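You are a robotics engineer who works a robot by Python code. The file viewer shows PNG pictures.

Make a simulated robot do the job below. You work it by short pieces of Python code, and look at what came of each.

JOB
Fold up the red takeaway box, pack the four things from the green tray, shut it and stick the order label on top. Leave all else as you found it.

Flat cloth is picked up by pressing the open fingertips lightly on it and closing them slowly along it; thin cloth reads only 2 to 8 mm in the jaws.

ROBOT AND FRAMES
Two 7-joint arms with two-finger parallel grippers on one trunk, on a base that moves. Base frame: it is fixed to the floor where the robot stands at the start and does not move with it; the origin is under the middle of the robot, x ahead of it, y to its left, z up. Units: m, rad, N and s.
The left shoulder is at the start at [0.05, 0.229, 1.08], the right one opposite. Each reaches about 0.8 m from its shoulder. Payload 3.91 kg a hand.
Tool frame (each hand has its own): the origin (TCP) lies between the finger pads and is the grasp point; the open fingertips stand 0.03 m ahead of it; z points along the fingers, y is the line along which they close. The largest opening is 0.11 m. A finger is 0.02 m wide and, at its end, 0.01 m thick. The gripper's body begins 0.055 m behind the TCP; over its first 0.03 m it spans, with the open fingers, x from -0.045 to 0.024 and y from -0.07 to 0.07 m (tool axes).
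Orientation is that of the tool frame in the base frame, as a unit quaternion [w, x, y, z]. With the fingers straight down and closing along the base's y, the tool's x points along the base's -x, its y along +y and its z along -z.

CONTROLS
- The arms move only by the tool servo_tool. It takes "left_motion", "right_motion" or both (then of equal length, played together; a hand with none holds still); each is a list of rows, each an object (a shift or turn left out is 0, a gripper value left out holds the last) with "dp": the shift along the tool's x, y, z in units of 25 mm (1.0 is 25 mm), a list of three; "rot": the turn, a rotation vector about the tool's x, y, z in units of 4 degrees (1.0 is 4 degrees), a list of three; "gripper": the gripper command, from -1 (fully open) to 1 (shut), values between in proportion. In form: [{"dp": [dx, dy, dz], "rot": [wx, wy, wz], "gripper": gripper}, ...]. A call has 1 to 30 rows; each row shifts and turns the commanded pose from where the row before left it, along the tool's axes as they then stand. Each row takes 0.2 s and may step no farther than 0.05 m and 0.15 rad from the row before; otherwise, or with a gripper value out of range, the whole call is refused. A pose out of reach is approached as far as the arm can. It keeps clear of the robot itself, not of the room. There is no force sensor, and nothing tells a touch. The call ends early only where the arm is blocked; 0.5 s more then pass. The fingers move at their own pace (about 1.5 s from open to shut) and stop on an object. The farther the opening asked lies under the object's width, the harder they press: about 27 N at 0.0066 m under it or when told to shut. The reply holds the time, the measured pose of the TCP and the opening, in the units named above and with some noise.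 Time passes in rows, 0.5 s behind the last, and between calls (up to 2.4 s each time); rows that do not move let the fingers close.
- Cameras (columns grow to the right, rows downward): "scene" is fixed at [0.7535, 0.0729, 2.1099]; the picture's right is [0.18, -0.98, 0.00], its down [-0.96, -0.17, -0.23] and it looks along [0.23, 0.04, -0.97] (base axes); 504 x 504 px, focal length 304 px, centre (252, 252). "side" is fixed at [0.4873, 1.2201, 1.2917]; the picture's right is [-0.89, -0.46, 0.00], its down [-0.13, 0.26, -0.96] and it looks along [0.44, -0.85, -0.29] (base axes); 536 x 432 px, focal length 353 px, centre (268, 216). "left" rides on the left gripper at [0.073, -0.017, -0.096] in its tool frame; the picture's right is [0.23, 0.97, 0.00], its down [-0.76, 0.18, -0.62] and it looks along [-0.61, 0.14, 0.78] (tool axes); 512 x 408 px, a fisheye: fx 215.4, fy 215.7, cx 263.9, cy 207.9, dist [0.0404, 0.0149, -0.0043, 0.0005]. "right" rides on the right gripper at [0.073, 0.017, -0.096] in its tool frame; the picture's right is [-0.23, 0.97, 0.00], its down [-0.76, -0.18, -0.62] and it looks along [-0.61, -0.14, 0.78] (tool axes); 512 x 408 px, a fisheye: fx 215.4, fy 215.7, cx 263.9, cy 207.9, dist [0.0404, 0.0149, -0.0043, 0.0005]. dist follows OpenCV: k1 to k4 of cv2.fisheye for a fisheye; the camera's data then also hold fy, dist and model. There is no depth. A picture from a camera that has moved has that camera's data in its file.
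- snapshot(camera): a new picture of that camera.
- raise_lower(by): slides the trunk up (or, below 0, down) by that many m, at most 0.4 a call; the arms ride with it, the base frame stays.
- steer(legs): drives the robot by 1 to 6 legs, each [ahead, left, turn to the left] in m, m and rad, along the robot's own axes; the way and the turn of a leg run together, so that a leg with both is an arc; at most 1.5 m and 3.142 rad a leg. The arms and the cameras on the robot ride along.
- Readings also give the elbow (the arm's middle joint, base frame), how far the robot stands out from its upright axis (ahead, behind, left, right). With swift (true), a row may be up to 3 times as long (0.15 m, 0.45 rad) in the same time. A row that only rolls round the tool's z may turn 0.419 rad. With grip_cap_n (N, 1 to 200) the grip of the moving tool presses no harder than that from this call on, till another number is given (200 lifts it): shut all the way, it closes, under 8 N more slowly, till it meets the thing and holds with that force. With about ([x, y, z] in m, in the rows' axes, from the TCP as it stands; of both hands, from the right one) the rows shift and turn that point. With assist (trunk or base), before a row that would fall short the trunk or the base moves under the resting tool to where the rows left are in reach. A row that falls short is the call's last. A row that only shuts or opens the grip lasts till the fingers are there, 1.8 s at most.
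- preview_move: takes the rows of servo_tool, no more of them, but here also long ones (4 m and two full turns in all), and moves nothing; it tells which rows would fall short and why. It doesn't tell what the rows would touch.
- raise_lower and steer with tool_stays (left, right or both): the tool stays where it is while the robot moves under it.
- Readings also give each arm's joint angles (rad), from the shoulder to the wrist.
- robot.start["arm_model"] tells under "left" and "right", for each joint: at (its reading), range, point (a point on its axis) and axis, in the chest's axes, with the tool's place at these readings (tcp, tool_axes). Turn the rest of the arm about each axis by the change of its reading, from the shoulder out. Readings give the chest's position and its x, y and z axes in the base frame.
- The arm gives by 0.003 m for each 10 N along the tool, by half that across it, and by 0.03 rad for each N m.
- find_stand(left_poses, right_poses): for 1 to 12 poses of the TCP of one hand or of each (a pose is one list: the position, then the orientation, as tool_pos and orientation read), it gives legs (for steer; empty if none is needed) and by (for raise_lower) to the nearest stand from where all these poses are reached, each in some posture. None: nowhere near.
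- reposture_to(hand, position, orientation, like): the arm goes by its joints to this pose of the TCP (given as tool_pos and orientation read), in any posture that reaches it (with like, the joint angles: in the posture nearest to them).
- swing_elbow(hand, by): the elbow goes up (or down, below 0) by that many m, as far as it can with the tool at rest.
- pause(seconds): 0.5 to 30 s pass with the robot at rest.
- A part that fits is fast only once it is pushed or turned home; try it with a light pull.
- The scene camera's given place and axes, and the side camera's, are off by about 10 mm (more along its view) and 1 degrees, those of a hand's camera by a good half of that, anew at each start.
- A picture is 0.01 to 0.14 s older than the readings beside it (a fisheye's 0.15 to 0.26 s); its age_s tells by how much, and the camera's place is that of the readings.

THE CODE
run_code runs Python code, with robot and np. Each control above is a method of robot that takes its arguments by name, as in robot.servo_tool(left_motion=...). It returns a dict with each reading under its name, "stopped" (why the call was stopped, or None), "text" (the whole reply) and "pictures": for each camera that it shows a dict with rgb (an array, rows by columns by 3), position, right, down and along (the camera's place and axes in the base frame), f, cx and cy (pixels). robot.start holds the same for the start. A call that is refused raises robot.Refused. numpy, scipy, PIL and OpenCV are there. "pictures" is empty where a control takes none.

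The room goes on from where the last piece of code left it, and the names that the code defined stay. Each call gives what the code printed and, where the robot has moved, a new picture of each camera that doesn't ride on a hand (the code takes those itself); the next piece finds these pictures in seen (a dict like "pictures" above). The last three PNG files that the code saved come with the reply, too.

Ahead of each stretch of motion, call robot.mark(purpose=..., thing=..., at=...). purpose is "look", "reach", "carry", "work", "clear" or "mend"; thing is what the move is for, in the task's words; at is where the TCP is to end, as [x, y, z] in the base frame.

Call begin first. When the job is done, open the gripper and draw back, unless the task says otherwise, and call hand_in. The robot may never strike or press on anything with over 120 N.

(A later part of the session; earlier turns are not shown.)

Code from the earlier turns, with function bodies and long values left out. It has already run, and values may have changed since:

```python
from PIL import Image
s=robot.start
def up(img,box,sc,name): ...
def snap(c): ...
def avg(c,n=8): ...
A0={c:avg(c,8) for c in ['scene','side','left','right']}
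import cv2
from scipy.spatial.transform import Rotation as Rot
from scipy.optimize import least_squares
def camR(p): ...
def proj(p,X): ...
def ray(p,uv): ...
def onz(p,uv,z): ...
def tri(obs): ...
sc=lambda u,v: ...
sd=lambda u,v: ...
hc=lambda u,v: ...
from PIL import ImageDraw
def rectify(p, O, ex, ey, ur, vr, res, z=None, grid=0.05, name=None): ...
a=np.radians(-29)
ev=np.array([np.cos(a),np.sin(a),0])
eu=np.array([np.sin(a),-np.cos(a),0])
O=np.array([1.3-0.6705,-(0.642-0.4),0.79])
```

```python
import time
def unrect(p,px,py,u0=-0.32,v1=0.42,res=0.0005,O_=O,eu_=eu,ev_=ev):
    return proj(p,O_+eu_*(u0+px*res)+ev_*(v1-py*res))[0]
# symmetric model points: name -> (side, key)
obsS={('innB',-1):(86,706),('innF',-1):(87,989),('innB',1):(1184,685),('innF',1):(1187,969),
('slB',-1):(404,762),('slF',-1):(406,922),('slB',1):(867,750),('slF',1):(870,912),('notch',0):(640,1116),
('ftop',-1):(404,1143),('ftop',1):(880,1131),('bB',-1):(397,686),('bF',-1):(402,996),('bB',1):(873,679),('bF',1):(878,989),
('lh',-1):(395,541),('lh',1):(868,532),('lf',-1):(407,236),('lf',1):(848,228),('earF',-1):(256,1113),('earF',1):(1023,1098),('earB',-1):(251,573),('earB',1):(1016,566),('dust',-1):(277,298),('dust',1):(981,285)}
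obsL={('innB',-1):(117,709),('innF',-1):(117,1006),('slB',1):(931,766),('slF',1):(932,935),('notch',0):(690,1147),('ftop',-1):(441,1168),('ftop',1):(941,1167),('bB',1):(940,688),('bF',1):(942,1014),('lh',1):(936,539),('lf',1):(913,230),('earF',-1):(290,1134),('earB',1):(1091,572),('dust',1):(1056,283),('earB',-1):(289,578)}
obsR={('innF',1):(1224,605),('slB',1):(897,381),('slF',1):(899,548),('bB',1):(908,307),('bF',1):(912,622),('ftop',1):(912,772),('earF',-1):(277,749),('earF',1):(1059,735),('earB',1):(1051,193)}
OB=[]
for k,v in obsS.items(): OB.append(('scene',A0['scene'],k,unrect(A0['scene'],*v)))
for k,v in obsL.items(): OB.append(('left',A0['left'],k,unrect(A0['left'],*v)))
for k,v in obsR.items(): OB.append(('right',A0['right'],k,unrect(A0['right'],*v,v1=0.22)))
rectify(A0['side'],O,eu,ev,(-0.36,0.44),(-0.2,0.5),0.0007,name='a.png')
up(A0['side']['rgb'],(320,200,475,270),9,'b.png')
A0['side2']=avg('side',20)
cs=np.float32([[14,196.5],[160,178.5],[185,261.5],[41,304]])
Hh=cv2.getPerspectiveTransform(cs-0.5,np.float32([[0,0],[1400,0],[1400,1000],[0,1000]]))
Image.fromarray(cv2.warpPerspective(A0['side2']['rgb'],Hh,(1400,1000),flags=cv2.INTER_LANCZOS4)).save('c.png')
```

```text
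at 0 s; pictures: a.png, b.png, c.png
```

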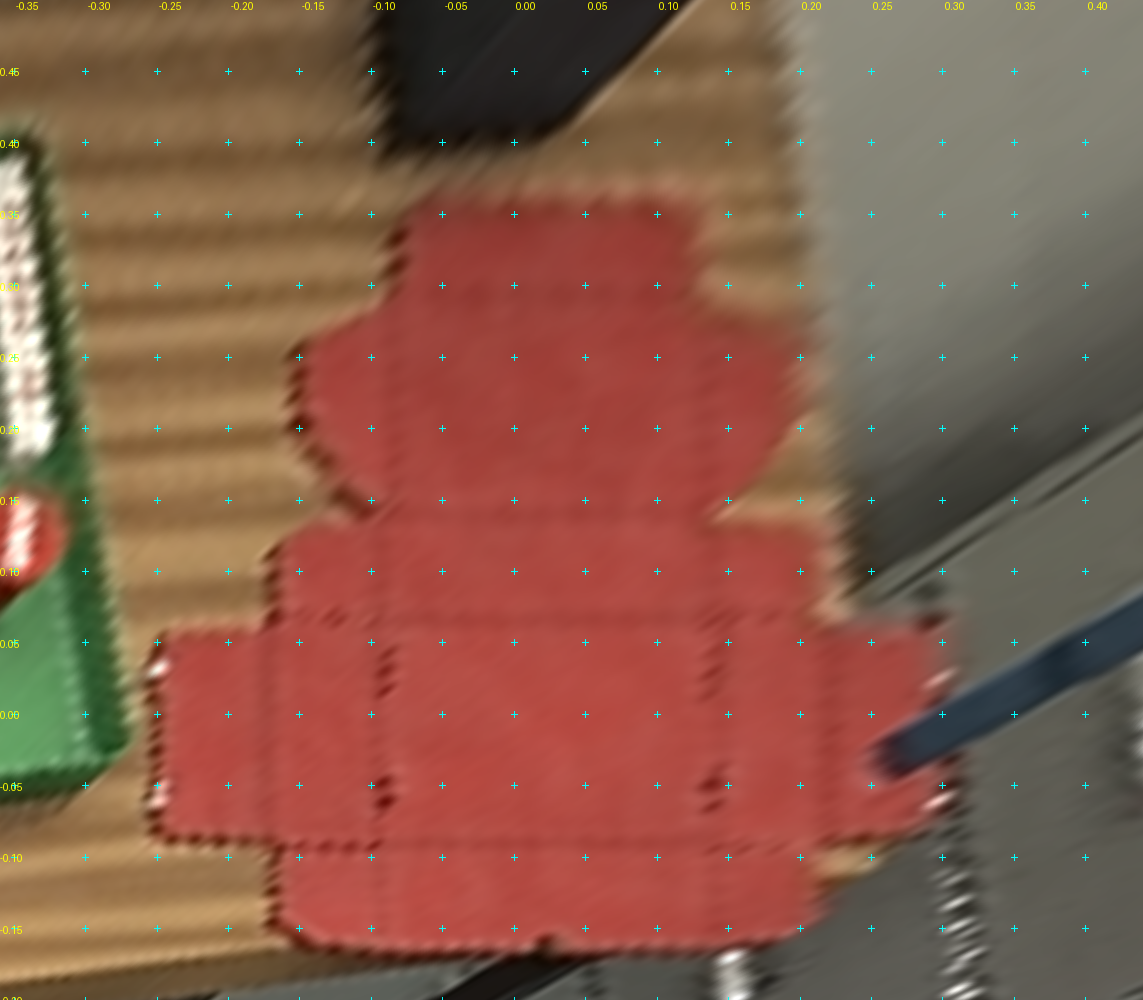

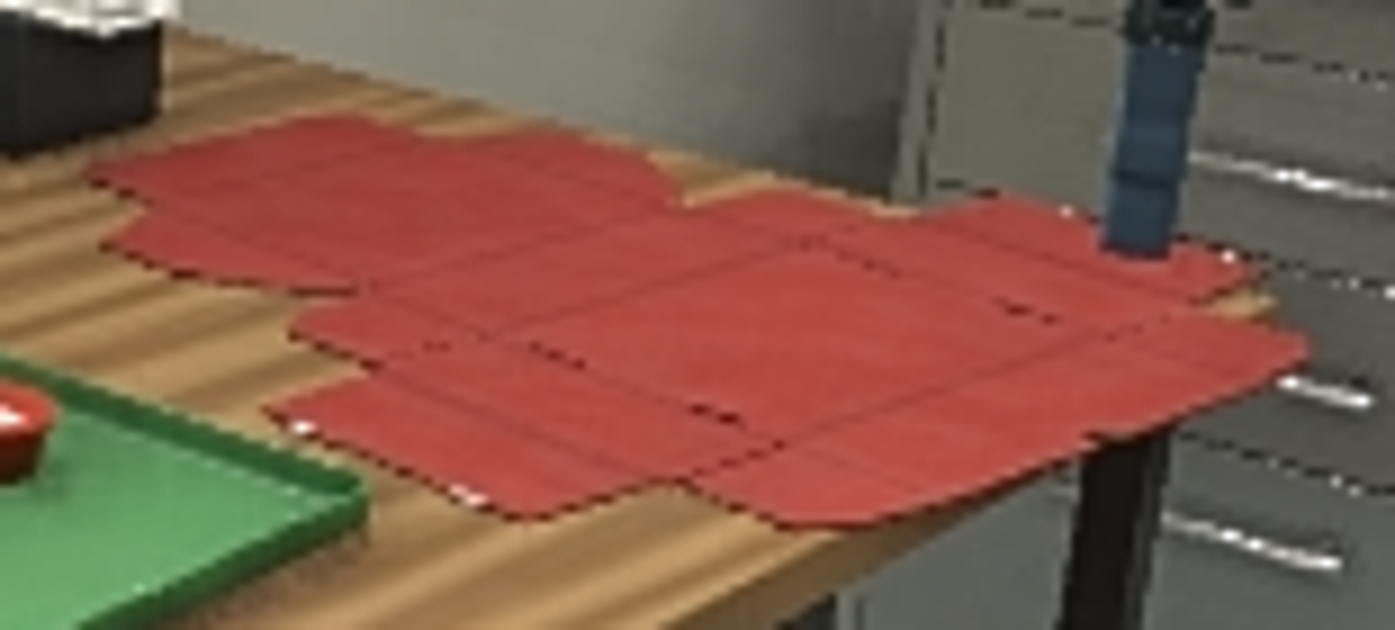

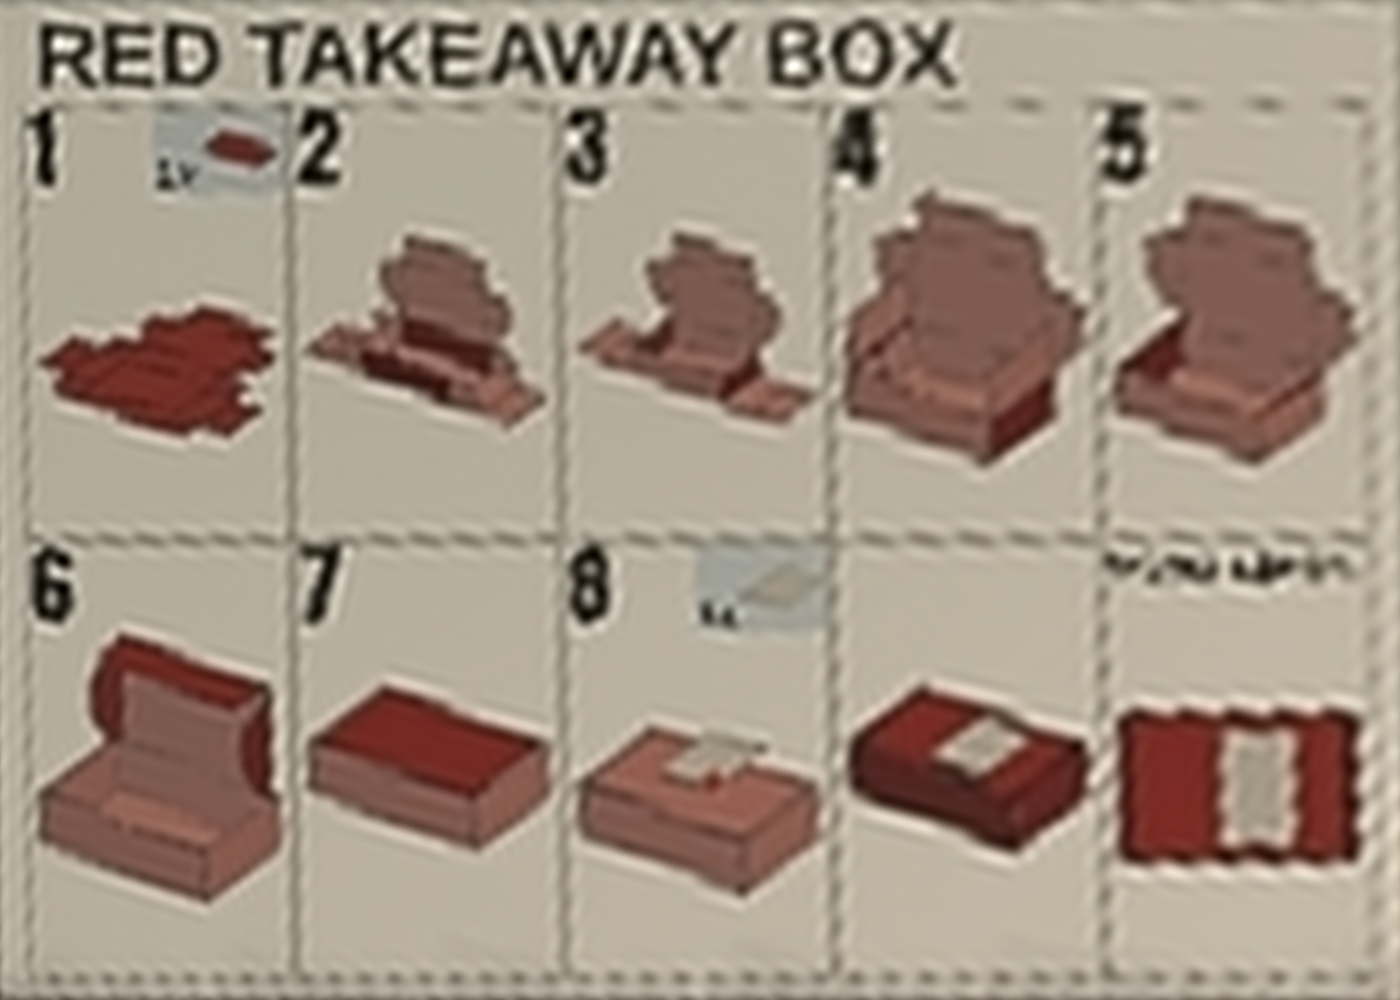

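```python
obsD={('innB',-1):(262,409),('innF',-1):(522,521),('notch',0):(1088,434),('bF',-1):(790,443),('bB',-1):(487,337),('bB',1):(815,240),('lh',-1):(360,291),('lh',1):(682,205),('earB',-1):(289,331),('dust',-1):(100,245),('innB',1):(990,189),('innF',1):(1253,270)}
for k,v in obsD.items(): OB.append(('side',A0['side'],k,np.array([320+v[0]/9-.5,200+v[1]/9-.5])))
keys={'innB':(.275,.071),'innF':(.275,-.071),'slB':(.116,.04),'slF':(.116,-.04),'notch':(0,-.14),'ftop':(.119,-.15),'bB':(.12,.078),'bF':(.12,-.078),'lh':(.118,.15),'lf':(.11,.305),'earF':(.192,-.135),'earB':(.192,.135),'dust':(.176,.275)}
kl=list(keys)
CAMS=['scene','side','left','right']
CAL={c:np.zeros(6) for c in CAMS}
def corr(p,c,cal=None):
    x=CAL[c] if cal is None else cal
    R=camR(p); q=dict(p); R2=R@Rot.from_rotvec(x[3:]).as_matrix()
    q['position']=np.array(p['position'])+R@x[:3]; q['right'],q['down'],q['along']=R2.T
    return q
def frame(x,y,z,a): 
    return np.array([x,y,z]),np.array([np.sin(a),-np.cos(a),0]),np.array([np.cos(a),np.sin(a),0])
FIX=[('side',A0['side'],np.array([0.4789,0.0457+0.06,0.9657]),np.array([320+1137/9-.5,200+255/9-.5]))]
def resid(x):
    O_,u_,v_=frame(*x[:4]); cal={c:x[4+6*i:10+6*i] for i,c in enumerate(CAMS)}
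    K=dict(zip(kl,x[28:].reshape(-1,2))); r=[]
    for c,p,(k,s_),uv in OB:
        X=O_+u_*K[k][0]*s_+v_*K[k][1]
        r+=list((proj(corr(p,c,cal[c]),X)[0]-uv)/0.4)
    for c,p,X,uv in FIX: r+=list((proj(corr(p,c,cal[c]),X)[0]-uv)/0.7)
    for c in CAMS:
        sp=np.array([.007,.007,.015]) if c in('scene','side') else np.array([.004,.004,.006]); sr=0.012 if c in('scene','side') else 0.008
        r+=list(cal[c][:3]/sp)+list(cal[c][3:]/sr)
    for a_,b_ in [('innB','innF'),('slB','slF'),('bB','bF'),('earB','earF')]:
        r+=[(K[a_][0]-K[b_][0])/1e-3,(K[a_][1]+K[b_][1])/(1e-4 if a_=='bB' else 1e-3)]
    r.append(K['notch'][0]/1e-3)
    return np.array(r)
x0=np.r_[O,a,np.zeros(24),np.array([keys[k] for k in kl]).ravel()]
S=least_squares(resid,x0,loss='soft_l1',x_scale=0.01)
x=S.x; print(x[:4],np.degrees(x[3]),S.cost)
cov=np.linalg.inv(S.jac.T@S.jac); print('sd',np.sqrt(np.diag(cov))[:4])
for i,c in enumerate(CAMS): CAL[c]=x[4+6*i:10+6*i]; print(c,CAL[c])
print(dict(zip(kl,np.round(x[28:].reshape(-1,2),4).tolist())))
print(np.round(resid(x)[:2*len(OB)+2]*0.4,1))
BX=x[:4].copy()
```

```text
[ 0.606  -0.2448  0.8009 -0.4908] -28.121674294164443 24.140150505601383
sd [0.003  0.0037 0.003  0.0052]
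scene [ 0.0021  0.004   0.002  -0.0175  0.0004  0.0031]
side [-0.0076 -0.0079 -0.0062 -0.0025  0.0037 -0.0044]
left [-0.0013 -0.002   0.0028 -0.0024  0.0083 -0.0081]
right [ 0.0018  0.0029 -0.0005 -0.0022  0.0003  0.0006]
{'innB': [0.2726, 0.0706], 'innF': [0.2728, -0.0705], 'slB': [0.1147, 0.0405], 'slF': [0.1147, -0.0401], 'notch': [0.0, -0.1397], 'ftop': [0.1188, -0.1496], 'bB': [0.1195, 0.0771], 'bF': [0.1195, -0.0771], 'lh': [0.118, 0.1492], 'lf': [0.109, 0.2988], 'earF': [0.1907, -0.1328], 'earB': [0.1906, 0.1323], 'dust': [0.1747, 0.2696]}
[ 0.1 -0.2  0.2  0.3 -0.2 -0.2 -0.1 -0.1  0.3 -0.2  0.2  0.2 -0.1  0.1 -0.3  0.  -0.   0.4 -0.1 -0.1 -0.2  0.3 -0.2 -0.2 -0.3 -0.1  0.3 -0.   0.2 -0.   0.1
 -0.1  0.2  0.1  0.1  0.1 -0.1  0.1  0.2  0.   0.1 -0.1 -0.4  0.2  0.2 -0.3 -0.  -0.1 -0.1  0.1  0.1  0.  -0.3  0.1  0.1 -0.1  0.2 -0.1 -0.2 -0.   0.1 -0.2
 -0.1  0.2 -0.  -0.3  0.   0.1 -0.1  0.  -0.4  0.2  0.1 -0.1  0.2  0.1  0.1 -0.   0.2  0.  -0.4  0.  -0.  -0.3 -0.3  0.   0.4  0.   0.4 -0.2  0.   0.1 -0.1
  0.2  0.  -0.   0.2  0.2 -0.1  0.1  0.8 -0.  -0.1 -0.4 -0.7  0.  -0.  -0.1 -1.   0.3  0.7  0.  -0.2  0.1 -0.3 -0.  -0.1 -0.1  0.7  0.5  1.5 -0.2 -0.1 -0.1]
at 0 s; pictures: none, as the robot has not moved
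```

```python
AM=s['arm_model']
def fk(hand,q,full=False):
    m=AM[hand]; R=np.eye(3); t=np.zeros(3); pts=[];axs=[]
    for i in range(7):
        p=np.array(m['point'][i]); ax=np.array(m['axis'][i]); ax=ax/np.linalg.norm(ax)
        pts.append(R@p+t); axs.append(R@ax)
        Ri=Rot.from_rotvec(ax*(q[i]-m['at'][i])).as_matrix()
        t=R@(p-Ri@p)+t; R=R@Ri
    P=R@np.array(m['tcp'])+t; RT=R@np.array(m['tool_axes']).T
    return (P,RT,np.array(pts),np.array(axs)) if full else (P,RT)
def ik(hand,P,R,q0,it=60,qpref=None):
    m=AM[hand]; rg=np.array(m['range']); q=np.array(q0,float); mid=rg.mean(1); half=(rg[:,1]-rg[:,0])/2
    for k in range(it):
        p,r,pts,axs=fk(hand,q,True)
        e=np.r_[P-p,0.2*Rot.from_matrix(R@r.T).as_rotvec()]
        J=np.vstack([np.cross(axs,p-pts).T,0.2*axs.T])
        Ji=J.T@np.linalg.inv(J@J.T+1e-4*np.eye(6))
        z=(q-mid)/half; g=-0.15*z**5
        dq=Ji@e+(np.eye(7)-Ji@J)@g*(k<it-10)
        dq*=min(1,0.3/(np.abs(dq).max()+1e-9))
        q=np.clip(q+dq,rg[:,0]+0.02,rg[:,1]-0.02)
    p,r,pts,_=fk(hand,q,True)
    return q,np.linalg.norm(P-p),np.linalg.norm(Rot.from_matrix(R@r.T).as_rotvec()),pts
SC=corr(A0['scene'],'scene'); SD=corr(A0['side'],'side')
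def BF(bx=None):
    o,u_,v_=frame(*(BX if bx is None else bx)); return o,np.array([u_,v_,[0,0,1.]]).T
o_,R_=BF()
tb=lambda X:np.round((np.array(X)-o_)@R_,4)
for n,uv in dict(FR=sc(768,1028),BR=sc(1086,360),FL=(64.5,239),trayFR=sc(290,566),trayFL=sc(62,432),trayBR=sc(498,185)).items():
    X=onz(SC,uv,0.80 if 'tray' not in n else 0.815); print(n,X,tb(X))
rectify(SC,o_,R_[:,0],R_[:,1],(-0.65,0.35),(-0.25,0.6),0.0008,name='a.png')
# hand shapes
up(A0['side']['rgb'],(425,130,485,235),10,'b.png')
print(proj(SD,[[0.4789,0.0457,0.9957+d] for d in (-0.03,0,0.055,0.085,0.135,0.19)])*10-np.array([4245,1295]))
print(proj(SD,[[0.4789+d,0.0457,1.08] for d in (-0.05,0,0.05)])*10-np.array([4245,1295]))
up(A0['scene']['rgb'],(215,385,280,455),14,'c.png')
print((proj(SC,[[0.4789+dx,0.0457+dy,1.09] for dx,dy in ((0,0),(0,.07),(0,-.07),(0.05,0),(-0.073,0))])+.5-np.array([215,385]))*14)
```

```text
FR [ 0.4141 -0.4183  0.8   ] [ 0.2434 -0.0874 -0.0009]
BR [ 1.0478 -0.6586  0.8   ] [ 0.1567  0.5847 -0.0009]
FL [0.9423 0.9502 0.8   ] [-1.2125 -0.2666 -0.0009]
trayFR [0.7247 0.058  0.815 ] [-0.323  -0.038   0.0141]
trayFL [0.807  0.2894 0.815 ] [-0.5659 -0.0745  0.0141]
trayBR [ 1.1154 -0.0781  0.815 ] [-0.3872  0.3707  0.0141]
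[[217.8833 927.0549]
 [232.7609 834.405 ]
 [260.6685 660.6117]
 [276.2464 563.6013]
 [302.7882 398.3133]
 [332.8516 211.0949]]
[[465.2407 583.1199]
 [275.88   565.8831]
 [ 94.1802 549.3435]]
[[417.9382 342.0119]
 [105.2609 280.9402]
 [732.3988 403.432 ]
 [458.9205 101.0467]
 [356.4273 703.6801]]
at 0 s; pictures: a.png, b.png, c.png
```

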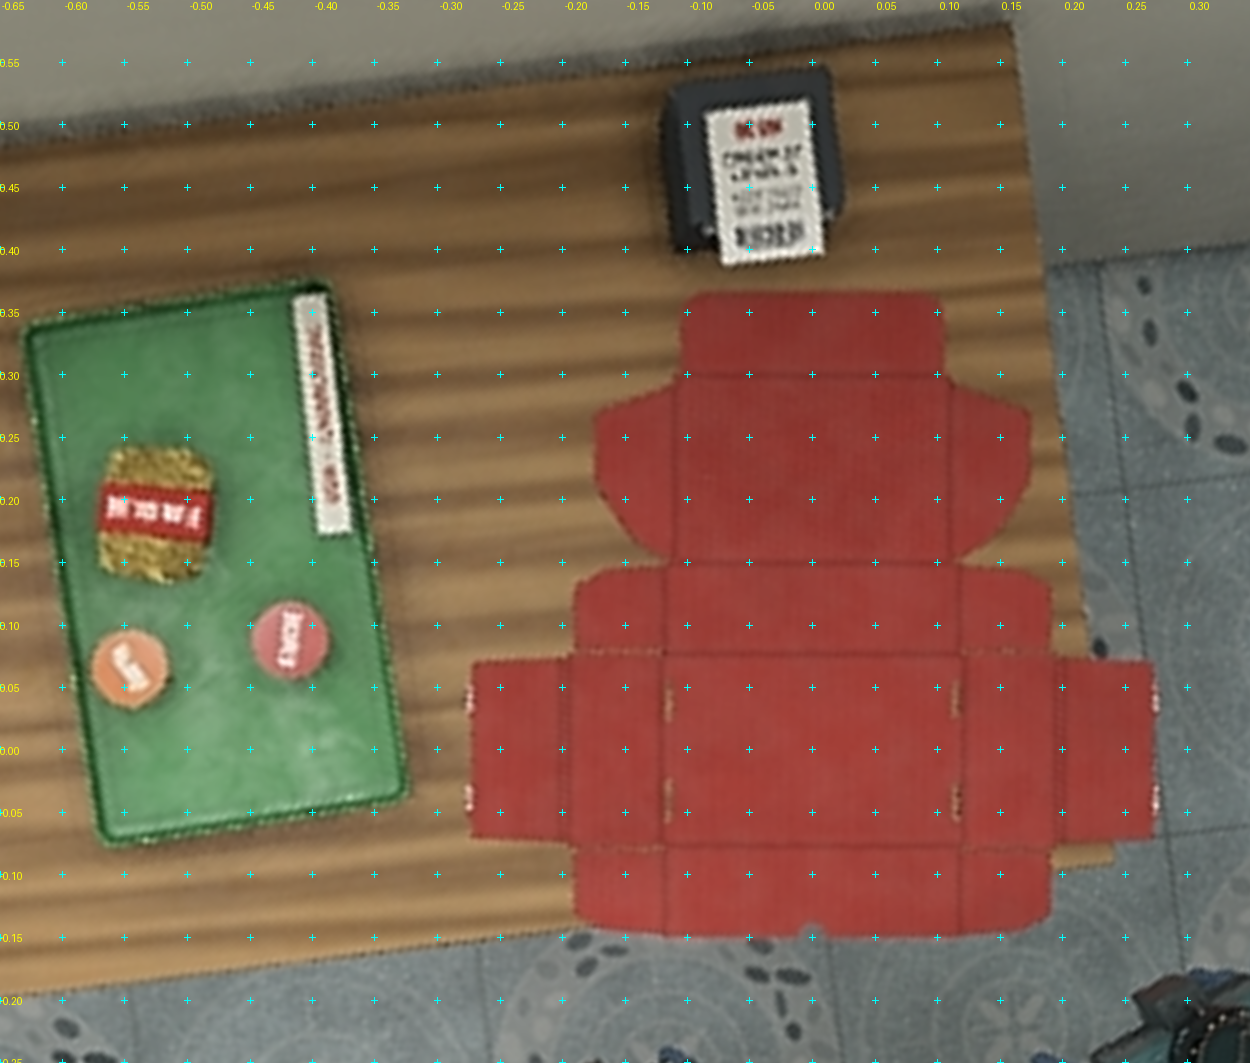

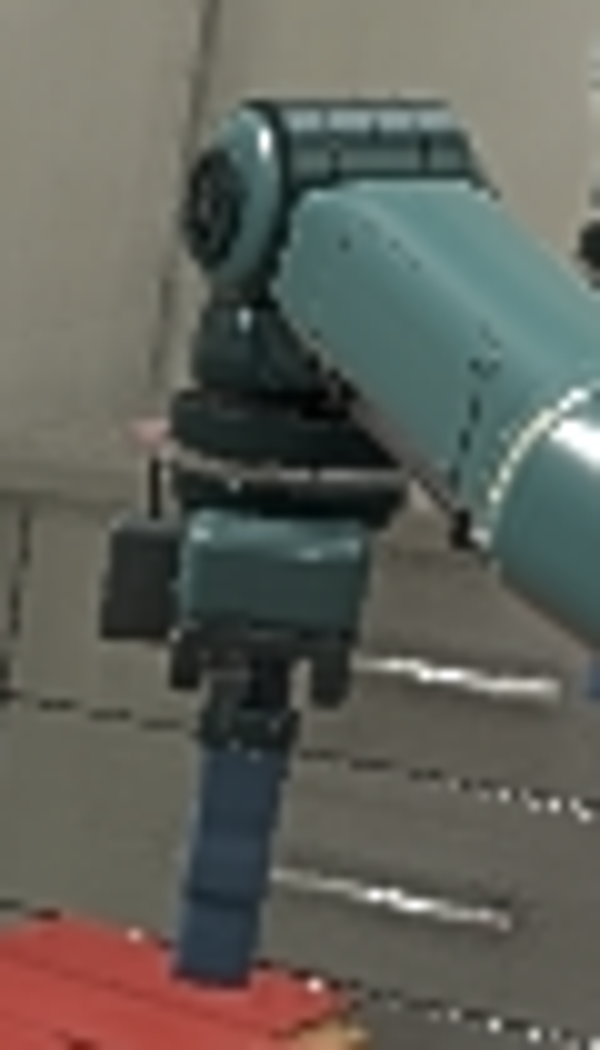

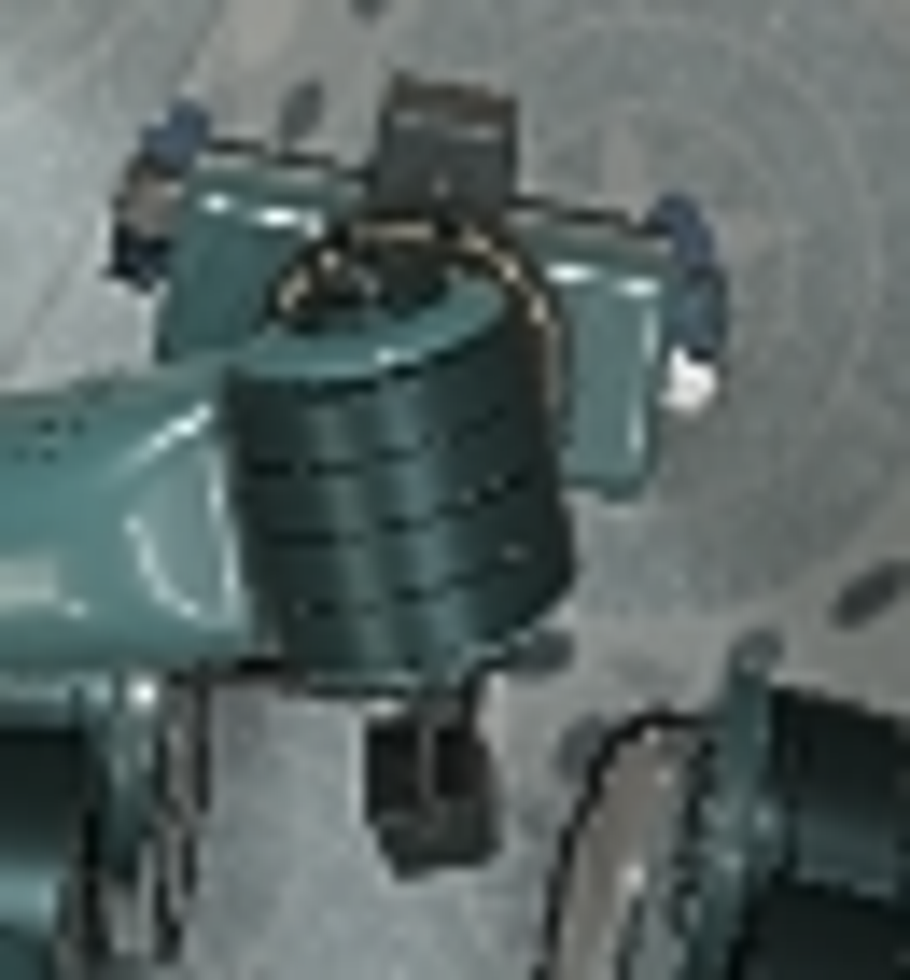

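```python
lib=r'''
def Tm(R=np.eye(3),p=(0,0,0)):
    T=np.eye(4);T[:3,:3]=R;T[:3,3]=p;return T
def hinge(p,ax,deg):
    R=Rot.from_rotvec(np.array(ax,float)*np.radians(deg)).as_matrix(); p=np.array(p,float); return Tm(R,p-R@p)
def ap(T,X): return np.atleast_2d(X)@T[:3,:3].T+T[:3,3]
# box model in mm, flat layout
G=dict(D=77.1,W=120.5,H=72.4,EH=118.3,OW=193.5,SP=200.5,IN=272.7,LH=149.3,LF=298.8,TK=366,DH=109.5)
def panels():
    g=G; P={}
    P['base']=(None,None,None,[(-g['W'],-g['D']),(g['W'],-g['D']),(g['W'],g['D']),(-g['W'],g['D'])])
    P['F']=('base',(0,-g['D']),(-1,0),[(-g['EH'],-g['D']),(g['EH'],-g['D']),(g['EH'],-149.6),(11,-149.6),(7,-142),(0,-139.7),(-7,-142),(-11,-149.6),(-g['EH'],-149.6)])
    P['B']=('base',(0,g['D']),(1,0),[(-g['EH'],g['D']),(g['EH'],g['D']),(g['EH'],g['LH']),(-g['EH'],g['LH'])])
    P['lid']=('B',(0,g['LH']),(1,0),[(-g['DH'],g['LH']),(g['DH'],g['LH']),(g['DH'],g['LF']),(-g['DH'],g['LF'])])
    P['tuck']=('lid',(0,g['LF']),(1,0),[(-106,g['LF']),(106,g['LF']),(104,353),(100,362),(91,g['TK']),(-91,g['TK']),(-100,362),(-104,353)])
    for s_,n in((1,'R'),(-1,'L')):
        f=lambda L:[(s_*a,b) for a,b in L]
        P['eF'+n]=('F',(s_*g['EH'],0),(0,-s_),f([(g['EH'],-79.5),(190.7,-79.5),(190.7,-132.8),(168,-144),(g['EH'],-147.5)]))
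        P['eB'+n]=('B',(s_*g['EH'],0),(0,-s_),f([(g['EH'],79.5),(190.7,79.5),(190.7,132.8),(168,144),(g['EH'],147.5)]))
        P['o'+n]=('base',(s_*g['W'],0),(0,-s_),f([(g['W'],-77),(g['OW'],-77),(g['OW'],77),(g['W'],77)]))
        P['s'+n]=('o'+n,(s_*g['OW'],0),(0,-s_),f([(g['OW'],-74),(g['SP'],-74),(g['SP'],74),(g['OW'],74)]))
        P['i'+n]=('s'+n,(s_*g['SP'],0),(0,-s_),f([(g['SP'],-74),(g['IN'],-70.5),(g['IN'],70.5),(g['SP'],74)]))
        P['d'+n]=('lid',(s_*g['DH'],0),(0,-s_),f([(g['DH'],153),(125,158),(143,171),(162,192),(175,215),(175,269.6),(g['DH'],293)]))
    return P
def boxT(ang):
    P=panels(); T={}
    for k,(par,h,ax,poly) in P.items():
        T[k]=np.eye(4) if par is None else T[par]@hinge((h[0],h[1],0),(ax[0],ax[1],0),ang.get(k,0))
    return T
def boxpolys(ang):
    P=panels();T=boxT(ang)
    return {k:ap(T[k],np.c_[np.array(P[k][3],float),np.zeros(len(P[k][3]))]) for k in P}
def b2w(X,bx=None):
    o,R=BF(bx); return np.array(X,float)/1000@R.T+o
def w2b(X,bx=None):
    o,R=BF(bx); return (np.array(X,float)-o)@R*1000
def nrm(v): v=np.array(v,float); return v/np.linalg.norm(v)
def ori(z,x=None,y=None):
    z=nrm(z)
    if x is not None: x=nrm(np.array(x,float)-z*np.dot(x,z)); y=np.cross(z,x)
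    else: y=nrm(np.array(y,float)-z*np.dot(y,z)); x=np.cross(y,z)
    return np.array([x,y,z]).T
def tipT(tip,R,off=(0,0,30)):
    return Tm(R,np.array(tip,float)-R@np.array(off,float))
def TW(Tb,bx=None):
    o,R=BF(bx); return Tm(R@Tb[:3,:3],b2w(Tb[:3,3],bx))
def TB(Tw,bx=None):
    o,R=BF(bx); return Tm(R.T@Tw[:3,:3],w2b(Tw[:3,3],bx))
def handboxes(hand,g):
    h=g/2; cy=-17 if hand=='left' else 17
    B={'f+':((-10,h,3),(10,h+10,30)),'f-':((-10,-h-10,3),(10,-h,30)),'F+':((-10,h,-38),(10,h+16,3)),'F-':((-10,-h-16,-38),(10,-h,3)),
       'c+':((-12,h,-55),(12,h+20,-38)),'c-':((-12,-h-20,-55),(12,-h,-38)),'body':((-24,-68,-105),(24,68,-55)),'mot':((-45,-18,-100),(-24,18,-65)),
       'fl':((-30,-30,-150),(30,30,-105)),'wr':((-40,-40,-228),(40,40,-150)),'cam':((60,cy-16,-122),(92,cy+16,-88))}
    return B
def boxpts(lo,hi,st=5):
    ax=[np.linspace(a,b,max(2,int((b-a)/st)+1)) for a,b in zip(lo,hi)]
    X=np.stack(np.meshgrid(*ax,indexing='ij'),-1).reshape(-1,3)
    m=((X==np.array(lo))|(X==np.array(hi))).any(1); return X[m]
def polypts(poly,st=3):
    poly=np.array(poly,np.float32); lo=poly.min(0);hi=poly.max(0)
    X=np.stack(np.meshgrid(np.arange(lo[0],hi[0],st),np.arange(lo[1],hi[1],st)),-1).reshape(-1,2)
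    X=[x for x in X if cv2.pointPolygonTest(poly,(float(x[0]),float(x[1])),False)>=0]
    for a,b in zip(poly,np.roll(poly,1,0)): X+=list(np.linspace(a,b,int(np.linalg.norm(a-b)/st*2)+2))
    X=np.array(X); return np.c_[X,np.zeros(len(X))]
PP={k:polypts(v[3]) for k,v in panels().items()}
def sdbox(X,lo,hi):
    c=(np.array(lo)+hi)/2; h=(np.array(hi)-lo)/2; d=np.abs(X-c)-h
    return np.linalg.norm(np.maximum(d,0),axis=1)+np.minimum(d.max(1),0)
def clear(hand,T,g,ang,lim=8,Tbox=np.eye(4)):
    Ti=np.linalg.inv(T); BT=boxT(ang); out={}
    for k in PP:
        X=ap(Ti@Tbox@BT[k],PP[k]); best=(1e9,'')
        for n,(lo,hi) in handboxes(hand,g).items():
            d=sdbox(X,lo,hi).min()
            if d<best[0]: best=(d,n)
        if best[0]<lim: out[k]='%s%.0f'%(best[1]+':',best[0])
    return out
def handpts(hand,g,st=6): return np.vstack([boxpts(lo,hi,st) for lo,hi in handboxes(hand,g).values()])
def handhand(TL,gL,TR,gR):
    X=ap(np.linalg.inv(TL)@TR,handpts('right',gR,8)); return round(min(sdbox(X,lo,hi).min() for lo,hi in handboxes('left',gL).values()))
TABLE=[np.array([0.4141,-0.4183]),np.array([1.0478,-0.6586]),np.array([0.9423,0.9502])]
def tableclear(hand,T,g):
    X=b2w(ap(T,handpts(hand,g))); e1=nrm(TABLE[2]-TABLE[0]); e2=np.array([e1[1],-e1[0]])
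    Y=np.c_[(X[:,:2]-TABLE[0])@e1,(X[:,:2]-TABLE[0])@e2,X[:,2]-(BX[2]-0.0015)]*1000
    return round(sdbox(Y,(0,0,-40),(1470,680,0)).min(),1)
def qR(q): return Rot.from_quat([q[1],q[2],q[3],q[0]]).as_matrix()
def Rq(R): q=Rot.from_matrix(R).as_quat(); return [q[3],q[0],q[1],q[2]]
def meas(r,h): return Tm(qR(r[h+'_orientation']),r[h+'_tool_pos'])
def lerpT(A,B,t):
    return Tm(A[:3,:3]@Rot.from_rotvec(Rot.from_matrix(A[:3,:3].T@B[:3,:3]).as_rotvec()*t).as_matrix(),A[:3,3]*(1-t)+B[:3,3]*t)
def gcmd(mm): return float(np.clip(1-2*mm/110,-1,1))
def chk(hand,Ts,stand,q0,show=True):
    # Ts world poses, stand=(x,y,heading,chest z)
    Rc=Rot.from_euler('z',stand[2]).as_matrix(); c=np.array([stand[0],stand[1],stand[3]]); q=np.array(q0); rg=np.array(AM[hand]['range']); out=[]
    for T in Ts:
        q,e1,e2,pts=ik(hand,Rc.T@(T[:3,3]-c),Rc.T@T[:3,:3],q,it=40)
        mg=np.minimum(q-rg[:,0],rg[:,1]-q); out.append((q,e1,e2,mg.min()))
        if show: print(np.round(q,2),'err %.3f %.2f'%(e1,e2),'marg %.2f j%d'%(mg.min(),mg.argmin()+1),'elb',np.round(pts[3],2),'wr',np.round(pts[5],2))
    return out
'''
exec(lib); open('lib1.py','w').write(lib)
BX0=BX.copy()
BX1=np.r_[b2w((65,0,0)),BX[3]]
def standB(u,v,dh,z,bx): 
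    p=b2w((u,v,0),bx); return (p[0],p[1],bx[3]+np.radians(dh),z)
def forkF(th,u=85,r=38,yaw=25):
    R=ori((-np.sin(np.radians(yaw)),np.cos(np.radians(yaw)),0),y=(0,0,1))
    return hinge((0,-77.1,0),(-1,0,0),th)@tipT((u,-77.1-r,0),R)
for sg in (1,-1):
  for st in [(0,-500,0,1.13),(0,-450,0,1.13)]:
    print('sg',sg,st); S_=standB(*st,BX1)
    Fl=np.diag([sg,sg,1,1.])
    Ts=[TW(forkF(0)@Fl,BX0)]+[TW(forkF(t)@Fl,BX1) for t in (0,30,60,90,120,140)]
    chk('right',Ts,S_,AM['right']['at'])
print(forkF(0),forkF(90))
```

```text
sg 1 (0, -500, 0, 1.13)
[-0.46  0.13 -0.5   1.95 -2.52 -0.11 -2.3 ] err 0.000 0.00 marg 0.34 j5 elb [-0.07 -0.26 -0.28] wr [ 0.19 -0.11 -0.33]
[-0.45  0.39 -0.48  2.02 -2.2  -0.2  -2.39] err 0.000 0.00 marg 0.50 j4 elb [-0.06 -0.34 -0.27] wr [ 0.19 -0.18 -0.33]
[-0.47 -0.06 -0.18  2.35 -2.81  0.88 -1.84] err 0.000 0.00 marg 0.05 j5 elb [-0.07 -0.21 -0.28] wr [ 0.22 -0.18 -0.21]
[ 0.26  0.59 -0.6   2.29 -2.54  1.4  -0.76] err 0.000 0.00 marg 0.22 j4 elb [ 0.13 -0.39 -0.25] wr [ 0.3  -0.18 -0.12]
[ 0.89  0.71 -1.02  1.9  -1.8   1.41 -0.56] err 0.000 0.00 marg 0.59 j6 elb [ 0.25 -0.42 -0.15] wr [ 0.42 -0.18 -0.09]
[ 1.22  0.53 -1.4   1.3  -1.19  1.54 -0.73] err 0.000 0.00 marg 0.46 j6 elb [ 0.31 -0.37 -0.09] wr [ 0.54 -0.18 -0.12]
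[ 1.29  0.27 -1.64  0.73 -0.85  1.8  -0.92] err 0.000 0.00 marg 0.20 j6 elb [ 0.34 -0.29 -0.09] wr [ 0.6  -0.18 -0.18]
sg 1 (0, -450, 0, 1.13)
[-0.62  0.14 -0.51  2.02 -2.84 -0.19 -2.05] err 0.000 0.00 marg 0.02 j5 elb [-0.12 -0.26 -0.26] wr [ 0.14 -0.11 -0.33]
[-0.57  0.47 -0.54  2.08 -2.21 -0.33 -2.42] err 0.000 0.00 marg 0.43 j4 elb [-0.09 -0.36 -0.25] wr [ 0.14 -0.18 -0.33]
[-0.69 -0.1  -0.19  2.44 -2.77  0.8  -1.96] err 0.000 0.00 marg 0.07 j4 elb [-0.13 -0.2  -0.25] wr [ 0.17 -0.18 -0.21]
[ 0.1   0.58 -0.56  2.45 -2.64  1.45 -0.76] err 0.000 0.00 marg 0.06 j4 elb [ 0.09 -0.39 -0.26] wr [ 0.25 -0.18 -0.12]
[ 0.79  0.76 -0.98  2.09 -1.85  1.43 -0.46] err 0.000 0.00 marg 0.42 j4 elb [ 0.23 -0.43 -0.16] wr [ 0.37 -0.18 -0.09]
[ 1.14  0.64 -1.34  1.56 -1.24  1.5  -0.6 ] err 0.000 0.00 marg 0.51 j6 elb [ 0.29 -0.4  -0.1 ] wr [ 0.49 -0.18 -0.12]
[ 1.25  0.46 -1.6   1.13 -0.88  1.66 -0.75] err 0.000 0.00 marg 0.35 j6 elb [ 0.32 -0.35 -0.09] wr [ 0.55 -0.18 -0.18]
sg -1 (0, -500, 0, 1.13)
[ 1.52 -0.38 -2.55  2.04 -2.84  1.99 -1.65] err 0.074 0.53 marg 0.02 j2 elb [ 0.33 -0.1  -0.03] wr [ 0.15 -0.   -0.25]
[ 1.57 -0.38 -2.55  2.19 -2.84  1.99 -1.45] err 0.132 0.67 marg 0.02 j2 elb [ 0.33 -0.1  -0.02] wr [ 0.13 -0.03 -0.23]
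[ 1.86 -0.07 -2.55  2.43 -2.84  1.52 -1.65] err 0.061 0.38 marg 0.02 j3 elb [ 0.35 -0.2   0.07] wr [ 0.19 -0.09 -0.16]
[ 1.73  0.79 -2.25  2.29 -2.62  0.72 -2.81] err 0.000 0.00 marg 0.19 j7 elb [ 0.28 -0.44  0.02] wr [ 0.3  -0.18 -0.12]
[ 1.4   0.8  -1.66  1.9  -1.54  1.02 -2.98] err 0.000 0.68 marg 0.02 j7 elb [ 0.28 -0.44 -0.04] wr [ 0.42 -0.18 -0.09]
[ 0.98  0.44 -0.97  1.31 -1.5   1.78 -2.98] err 0.000 0.84 marg 0.02 j7 elb [ 0.29 -0.35 -0.15] wr [ 0.54 -0.18 -0.12]
[ 1.05  0.2  -0.92  0.71 -1.46  1.99 -2.98] err 0.009 0.98 marg 0.02 j6 elb [ 0.32 -0.27 -0.14] wr [ 0.61 -0.18 -0.18]
sg -1 (0, -450, 0, 1.13)
[ 1.42 -0.38 -2.55  2.1  -2.84  1.99 -1.67] err 0.061 0.59 marg 0.02 j2 elb [ 0.33 -0.1  -0.06] wr [ 0.12 -0.01 -0.25]
[ 1.46 -0.38 -2.55  2.25 -2.84  1.99 -1.48] err 0.120 0.75 marg 0.02 j2 elb [ 0.33 -0.1  -0.05] wr [ 0.1  -0.04 -0.23]
[ 1.87 -0.38 -2.55  2.49 -2.84  1.75 -1.28] err 0.100 0.39 marg 0.02 j2 elb [ 0.33 -0.1   0.07] wr [ 0.13 -0.09 -0.16]
[ 1.61  0.86 -2.19  2.45 -2.73  0.88 -2.79] err 0.000 0.00 marg 0.06 j4 elb [ 0.26 -0.45 -0.  ] wr [ 0.25 -0.18 -0.12]
[ 1.57  0.84 -1.9   2.1  -1.58  0.88 -2.98] err 0.000 0.53 marg 0.02 j7 elb [ 0.27 -0.45 -0.01] wr [ 0.37 -0.18 -0.09]
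[ 0.88  0.54 -0.95  1.56 -1.48  1.74 -2.98] err 0.000 0.71 marg 0.02 j7 elb [ 0.27 -0.38 -0.17] wr [ 0.49 -0.18 -0.12]
[ 0.86  0.31 -0.8   1.12 -1.47  1.99 -2.98] err 0.009 0.76 marg 0.02 j6 elb [ 0.29 -0.31 -0.19] wr [ 0.56 -0.18 -0.18]
[[  -0.9063    0.       -0.4226   97.6785]
 [  -0.4226    0.        0.9063 -142.2892]
 [   0.        1.        0.        0.    ]
 [   0.        0.        0.        1.    ]] [[ -0.9063   0.      -0.4226  97.6785]
 [ -0.       1.       0.     -77.1   ]
 [  0.4226   0.      -0.9063  65.1892]
 [  0.       0.       0.       1.    ]]
at 0 s; pictures: none, as the robot has not moved
```

```python
def ony(p,uv,y):
    d=ray(p,uv); o=np.array(p['position']); return o+d*(y-o[1])/d[1]
for y in (-0.06,-0.1,-0.14): print('R knee',ony(SD,(506.3,364),y))
for y in (0.1,0.14,0.18): print('L knee',ony(SD,(514,414),y))
for z in (0.4,0.45,0.5): print(onz(SC,(272,433),z),onz(SC,(217,434),z))
# table frame
e1=nrm(TABLE[2]-TABLE[0]); e2=np.array([e1[1],-e1[0]])
tt=lambda X:np.round([(X[:2]-TABLE[0])@e1,(X[:2]-TABLE[0])@e2,X[2]],3)
f=lambda u,v:(230+u/3.5-.5,120+v/3.5-.5)
print('foot',tt(onz(SD,f(678,925),0)))
def onplane(p,uv,P0,n):
    d=ray(p,uv); o=np.array(p['position']); return o+d*((np.array(P0)-o)@n)/(d@n)
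for nme,uv in dict(midshelf=f(680,555),lowshelf=f(527,785)).items():
    for off in (0.02,0.05): print(nme,tt(onplane(SD,uv,np.r_[TABLE[0]+e1*off,0],np.r_[e1,0])))
print('robot',tt(np.zeros(3)), 'table normal deg',np.degrees(np.arctan2(e2[1],e2[0])))
print('cabinet',[tt(onz(SC,uv,z)) for uv,z in (((463,378),0.9),((425,490),0.0))], tt(onz(SD,f(650,610),0)),tt(onz(SD,f(1071,775),0)))
print(robot.find_stand(right_poses=[list(TW(forkF(0),BX1)[:3,3])+Rq(TW(forkF(0),BX1)[:3,:3])]))
def forkB(th,u=160,r=45,yaw=0):
    R=ori((-np.cos(np.radians(yaw)),-np.sin(np.radians(yaw)),0),y=(0,0,-1))
    return hinge((0,77.1,0),(1,0,0),th)@tipT((u,77.1+r,0),R)
for st in [(0,-420,0,1.08),(30,-420,8,1.08),(0,-400,8,1.03)]:
    print(st); S_=standB(*st,BX1); print(tt(np.array([S_[0],S_[1],0])))
    chk('right',[TW(forkB(t,yaw=y),BX1) for t,y in ((0,0),(30,5),(60,20),(90,40),(120,45))],S_,AM['right']['at'])
```

```text
R knee [ 0.2246 -0.06    0.4583]
R knee [ 0.2163 -0.1     0.4321]
R knee [ 0.208 -0.14   0.406]
L knee [0.209  0.1    0.3955]
L knee [0.2191 0.14   0.4277]
L knee [0.2291 0.18   0.4598]
[ 0.2087 -0.1295  0.4   ] [0.1548 0.1445 0.4   ]
[ 0.2246 -0.1237  0.45  ] [0.1723 0.1424 0.45  ]
[ 0.2405 -0.1178  0.5   ] [0.1897 0.1402 0.5   ]
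foot [0.035 0.037 0.   ]
midshelf [0.02  0.116 0.543]
midshelf [0.05  0.103 0.558]
lowshelf [0.02  0.295 0.08 ]
lowshelf [0.05  0.279 0.103]
robot [ 0.241 -0.537  0.   ] table normal deg -21.10509429859632
cabinet [array([-0.206,  0.36 ,  0.9  ]), array([-0.843, -0.186,  0.   ])] [-0.791  0.494  0.   ] [-0.795 -0.24   0.   ]
{'stopped': None, 'text': 'legs: []\nby: 0.0', 'legs': [], 'by': 0.0, 'pictures': {}}
(0, -420, 0, 1.08)
[ 0.218 -0.308  0.   ]
[ 1.1   0.52 -1.71  0.54 -2.84 -1.62 -2.98] err 0.037 0.73 marg 0.02 j5 elb [ 0.3  -0.37 -0.13] wr [ 0.55 -0.38 -0.28]
[ 1.17  0.45 -1.75  0.41 -2.84 -1.8  -2.98] err 0.049 1.15 marg 0.02 j5 elb [ 0.31 -0.35 -0.12] wr [ 0.58 -0.38 -0.25]
[-1.13 -0.38 -2.52  0.05 -2.8  -1.99 -2.15] err 0.968 1.94 marg 0.02 j4 elb [-0.21 -0.1  -0.11] wr [-0.47  0.01 -0.23]
[-1.13 -0.38 -2.55  0.05 -2.84 -1.99  0.15] err 0.944 2.17 marg 0.02 j4 elb [-0.21 -0.1  -0.11] wr [-0.47  0.01 -0.23]
[-1.13 -0.38 -2.54  0.05 -2.82 -1.99  2.84] err 0.911 1.92 marg 0.02 j4 elb [-0.21 -0.1  -0.11] wr [-0.47  0.01 -0.23]
(30, -420, 8, 1.08)
[ 0.188 -0.312  0.   ]
[ 0.99  0.76 -1.52  0.82 -2.84 -1.49 -2.98] err 0.055 0.80 marg 0.02 j5 elb [ 0.25 -0.43 -0.13] wr [ 0.51 -0.43 -0.29]
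[ 1.08  0.69 -1.55  0.67 -2.84 -1.72 -2.98] err 0.078 1.19 marg 0.02 j5 elb [ 0.27 -0.41 -0.12] wr [ 0.54 -0.44 -0.25]
[ 1.36  0.64 -1.83  0.64 -2.84 -1.88 -2.98] err 0.111 1.57 marg 0.02 j5 elb [ 0.3  -0.4  -0.06] wr [ 0.59 -0.42 -0.16]
[ 1.73  0.62 -2.08  0.86 -2.84 -1.9  -2.98] err 0.194 1.89 marg 0.02 j5 elb [ 0.31 -0.4   0.03] wr [ 0.6  -0.36 -0.03]
[ 1.85  0.71 -1.89  1.02 -2.84 -1.99 -2.98] err 0.301 2.22 marg 0.02 j5 elb [ 0.29 -0.42  0.06] wr [ 0.58 -0.35  0.07]
(0, -400, 8, 1.03)
[ 0.215 -0.288  0.   ]
[ 0.99  0.96 -1.43  1.07 -2.84 -1.44 -2.98] err 0.063 0.75 marg 0.02 j5 elb [ 0.21 -0.47 -0.1 ] wr [ 0.48 -0.46 -0.24]
[ 1.08  0.87 -1.39  0.88 -2.84 -1.74 -2.98] err 0.099 1.12 marg 0.02 j5 elb [ 0.24 -0.45 -0.1 ] wr [ 0.52 -0.47 -0.2 ]
[ 1.39  0.78 -1.64  0.76 -2.84 -1.99 -2.98] err 0.140 1.44 marg 0.02 j5 elb [ 0.28 -0.43 -0.04] wr [ 0.57 -0.46 -0.11]
[ 1.73  0.76 -1.84  0.89 -2.84 -1.99 -2.98] err 0.212 1.78 marg 0.02 j5 elb [ 0.29 -0.43  0.03] wr [ 0.59 -0.41  0.02]
[ 1.75  0.86 -1.56  1.01 -2.84 -1.99 -2.98] err 0.303 2.13 marg 0.02 j5 elb [ 0.26 -0.45  0.04] wr [ 0.56 -0.43  0.09]
at 0 s; pictures: scene, side
```

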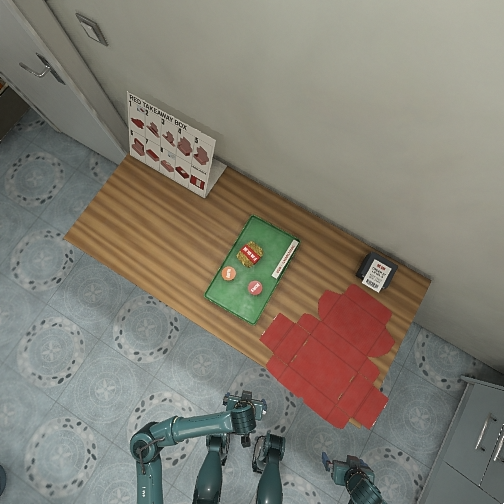

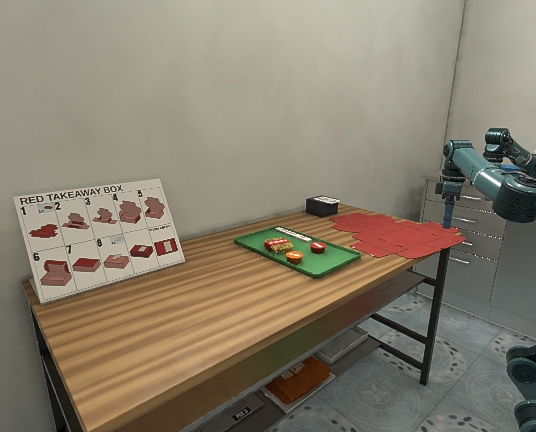

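```python
q1=[0.89,0.71,-1.02,1.9,-1.8,1.41,-0.56]
for st in [(0,-420,0,1.08),(0,-380,7,1.08),(0,-380,7,1.13)]:
    print(st); S_=standB(*st,BX1); print(tt(np.array([S_[0],S_[1],0])))
    chk('right',[TW(forkB(t,yaw=y),BX1) for t,y in ((120,45),(90,40),(60,20),(30,5),(0,0))],S_,q1)
def forkF(th,u=85,r=38,yaw=25):
    R=ori((-np.sin(np.radians(yaw)),np.cos(np.radians(yaw)),0),y=(0,0,1))
    return hinge((0,-77.1,0),(-1,0,0),th)@tipT((u,-77.1-r,0),R)
for st in [(-40,-420,7,1.13),(0,-380,7,1.13)]:
    print(st); S_=standB(*st,BX1)
    chk('right',[TW(forkF(t,yaw=y),BX1) for t,y in ((130,30),(90,35),(60,50),(30,55),(0,55))]+[TW(forkF(0,yaw=55),BX0)],S_,q1)
```

```text
(0, -420, 0, 1.08)
[ 0.218 -0.308  0.   ]
[ 0.66  1.09 -0.81  1.96 -1.52  0.81 -1.25] err 0.000 0.00 marg 0.55 j4 elb [ 0.16 -0.5  -0.12] wr [ 0.4  -0.32 -0.11]
[ 0.96  0.89 -0.96  1.53 -1.17  1.25 -1.16] err 0.000 0.00 marg 0.76 j6 elb [ 0.23 -0.46 -0.11] wr [ 0.5  -0.33 -0.09]
[ 1.    0.7  -1.07  1.   -0.71  1.49 -1.14] err 0.000 0.00 marg 0.52 j6 elb [ 0.26 -0.41 -0.13] wr [ 0.56 -0.37 -0.17]
[ 0.94  0.61 -1.12  0.77 -0.43  1.52 -0.83] err 0.000 0.00 marg 0.48 j6 elb [ 0.27 -0.39 -0.15] wr [ 0.55 -0.38 -0.25]
[ 0.92  0.59 -1.18  0.71 -0.32  1.49 -0.4 ] err 0.000 0.00 marg 0.52 j6 elb [ 0.27 -0.39 -0.16] wr [ 0.54 -0.38 -0.28]
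(0, -380, 7, 1.08)
[ 0.213 -0.269  0.   ]
[ 0.43  1.46 -0.77  2.2  -1.42  0.51 -1.23] err 0.000 0.00 marg 0.32 j4 elb [ 0.08 -0.54 -0.04] wr [ 0.32 -0.36 -0.11]
[ 0.68  1.19 -0.78  1.82 -1.11  1.11 -1.12] err 0.000 0.00 marg 0.69 j4 elb [ 0.14 -0.51 -0.09] wr [ 0.41 -0.38 -0.09]
[ 0.72  1.01 -0.87  1.38 -0.68  1.35 -1.1 ] err 0.000 0.00 marg 0.66 j6 elb [ 0.18 -0.48 -0.13] wr [ 0.47 -0.43 -0.17]
[ 0.66  0.93 -0.93  1.21 -0.39  1.35 -0.83] err 0.000 0.00 marg 0.66 j6 elb [ 0.18 -0.47 -0.15] wr [ 0.46 -0.44 -0.25]
[ 0.65  0.92 -1.02  1.16 -0.27  1.31 -0.42] err 0.000 0.00 marg 0.70 j6 elb [ 0.18 -0.47 -0.15] wr [ 0.45 -0.44 -0.28]
(0, -380, 7, 1.13)
[ 0.213 -0.269  0.   ]
[ 0.37  1.38 -0.84  2.12 -1.46  0.44 -1.32] err 0.000 0.00 marg 0.39 j4 elb [ 0.09 -0.53 -0.06] wr [ 0.32 -0.36 -0.16]
[ 0.63  1.15 -0.85  1.76 -1.12  1.04 -1.23] err 0.000 0.00 marg 0.75 j4 elb [ 0.14 -0.51 -0.11] wr [ 0.41 -0.38 -0.14]
[ 0.68  0.94 -0.92  1.27 -0.69  1.35 -1.22] err 0.000 0.00 marg 0.65 j6 elb [ 0.18 -0.47 -0.14] wr [ 0.47 -0.43 -0.22]
[ 0.65  0.84 -0.98  1.03 -0.4   1.42 -0.94] err 0.000 0.00 marg 0.59 j6 elb [ 0.19 -0.45 -0.17] wr [ 0.46 -0.44 -0.3 ]
[ 0.65  0.81 -1.07  0.95 -0.28  1.39 -0.52] err 0.000 0.00 marg 0.62 j6 elb [ 0.19 -0.44 -0.17] wr [ 0.45 -0.44 -0.33]
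(-40, -420, 7, 1.13)
[ 0.95  0.93 -1.21  1.66 -1.1   1.51 -0.65] err 0.000 0.00 marg 0.49 j6 elb [ 0.22 -0.47 -0.11] wr [ 0.46 -0.29 -0.15]
[ 0.79  1.31 -1.16  2.29 -1.6   0.91 -0.63] err 0.000 0.00 marg 0.23 j4 elb [ 0.13 -0.52 -0.06] wr [ 0.31 -0.29 -0.11]
[ 0.37  1.53 -1.18  2.4  -2.1   0.12 -0.8 ] err 0.000 0.00 marg 0.11 j4 elb [ 0.07 -0.54 -0.03] wr [ 0.22 -0.32 -0.17]
[-0.16  1.44 -0.96  2.29 -1.97 -0.39 -1.63] err 0.000 0.00 marg 0.22 j4 elb [ 0.05 -0.53 -0.06] wr [ 0.16 -0.33 -0.25]
[-0.02  1.25 -1.24  2.04 -2.24 -0.8  -1.94] err 0.000 0.00 marg 0.48 j4 elb [ 0.05 -0.52 -0.12] wr [ 0.14 -0.32 -0.33]
[ 0.03  1.08 -1.26  2.07 -2.09 -0.65 -2.16] err 0.000 0.00 marg 0.44 j4 elb [ 0.06 -0.49 -0.16] wr [ 0.15 -0.26 -0.33]
(0, -380, 7, 1.13)
[ 0.87  0.91 -1.17  1.83 -1.17  1.43 -0.49] err 0.000 0.00 marg 0.58 j6 elb [ 0.21 -0.46 -0.13] wr [ 0.42 -0.25 -0.15]
[ 0.74  1.22 -1.16  2.43 -1.83  0.94 -0.36] err 0.000 0.00 marg 0.09 j4 elb [ 0.14 -0.51 -0.09] wr [ 0.27 -0.25 -0.11]
[-0.38  1.31 -0.48  2.49 -2.51  0.36 -0.56] err 0.017 0.03 marg 0.02 j4 elb [ 0.03 -0.53 -0.09] wr [ 0.19 -0.28 -0.18]
[-0.72  1.12 -0.42  2.38 -2.04 -0.12 -1.82] err 0.000 0.00 marg 0.13 j4 elb [-0.03 -0.5  -0.12] wr [ 0.13 -0.28 -0.25]
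[-0.2   1.14 -1.14  2.1  -2.24 -0.72 -2.11] err 0.000 0.00 marg 0.41 j4 elb [ 0.03 -0.5  -0.14] wr [ 0.11 -0.28 -0.33]
[-0.16  0.95 -1.16  2.11 -2.1  -0.57 -2.34] err 0.000 0.00 marg 0.40 j4 elb [ 0.03 -0.47 -0.19] wr [ 0.11 -0.22 -0.33]
at 0 s; pictures: none, as the robot has not moved
```

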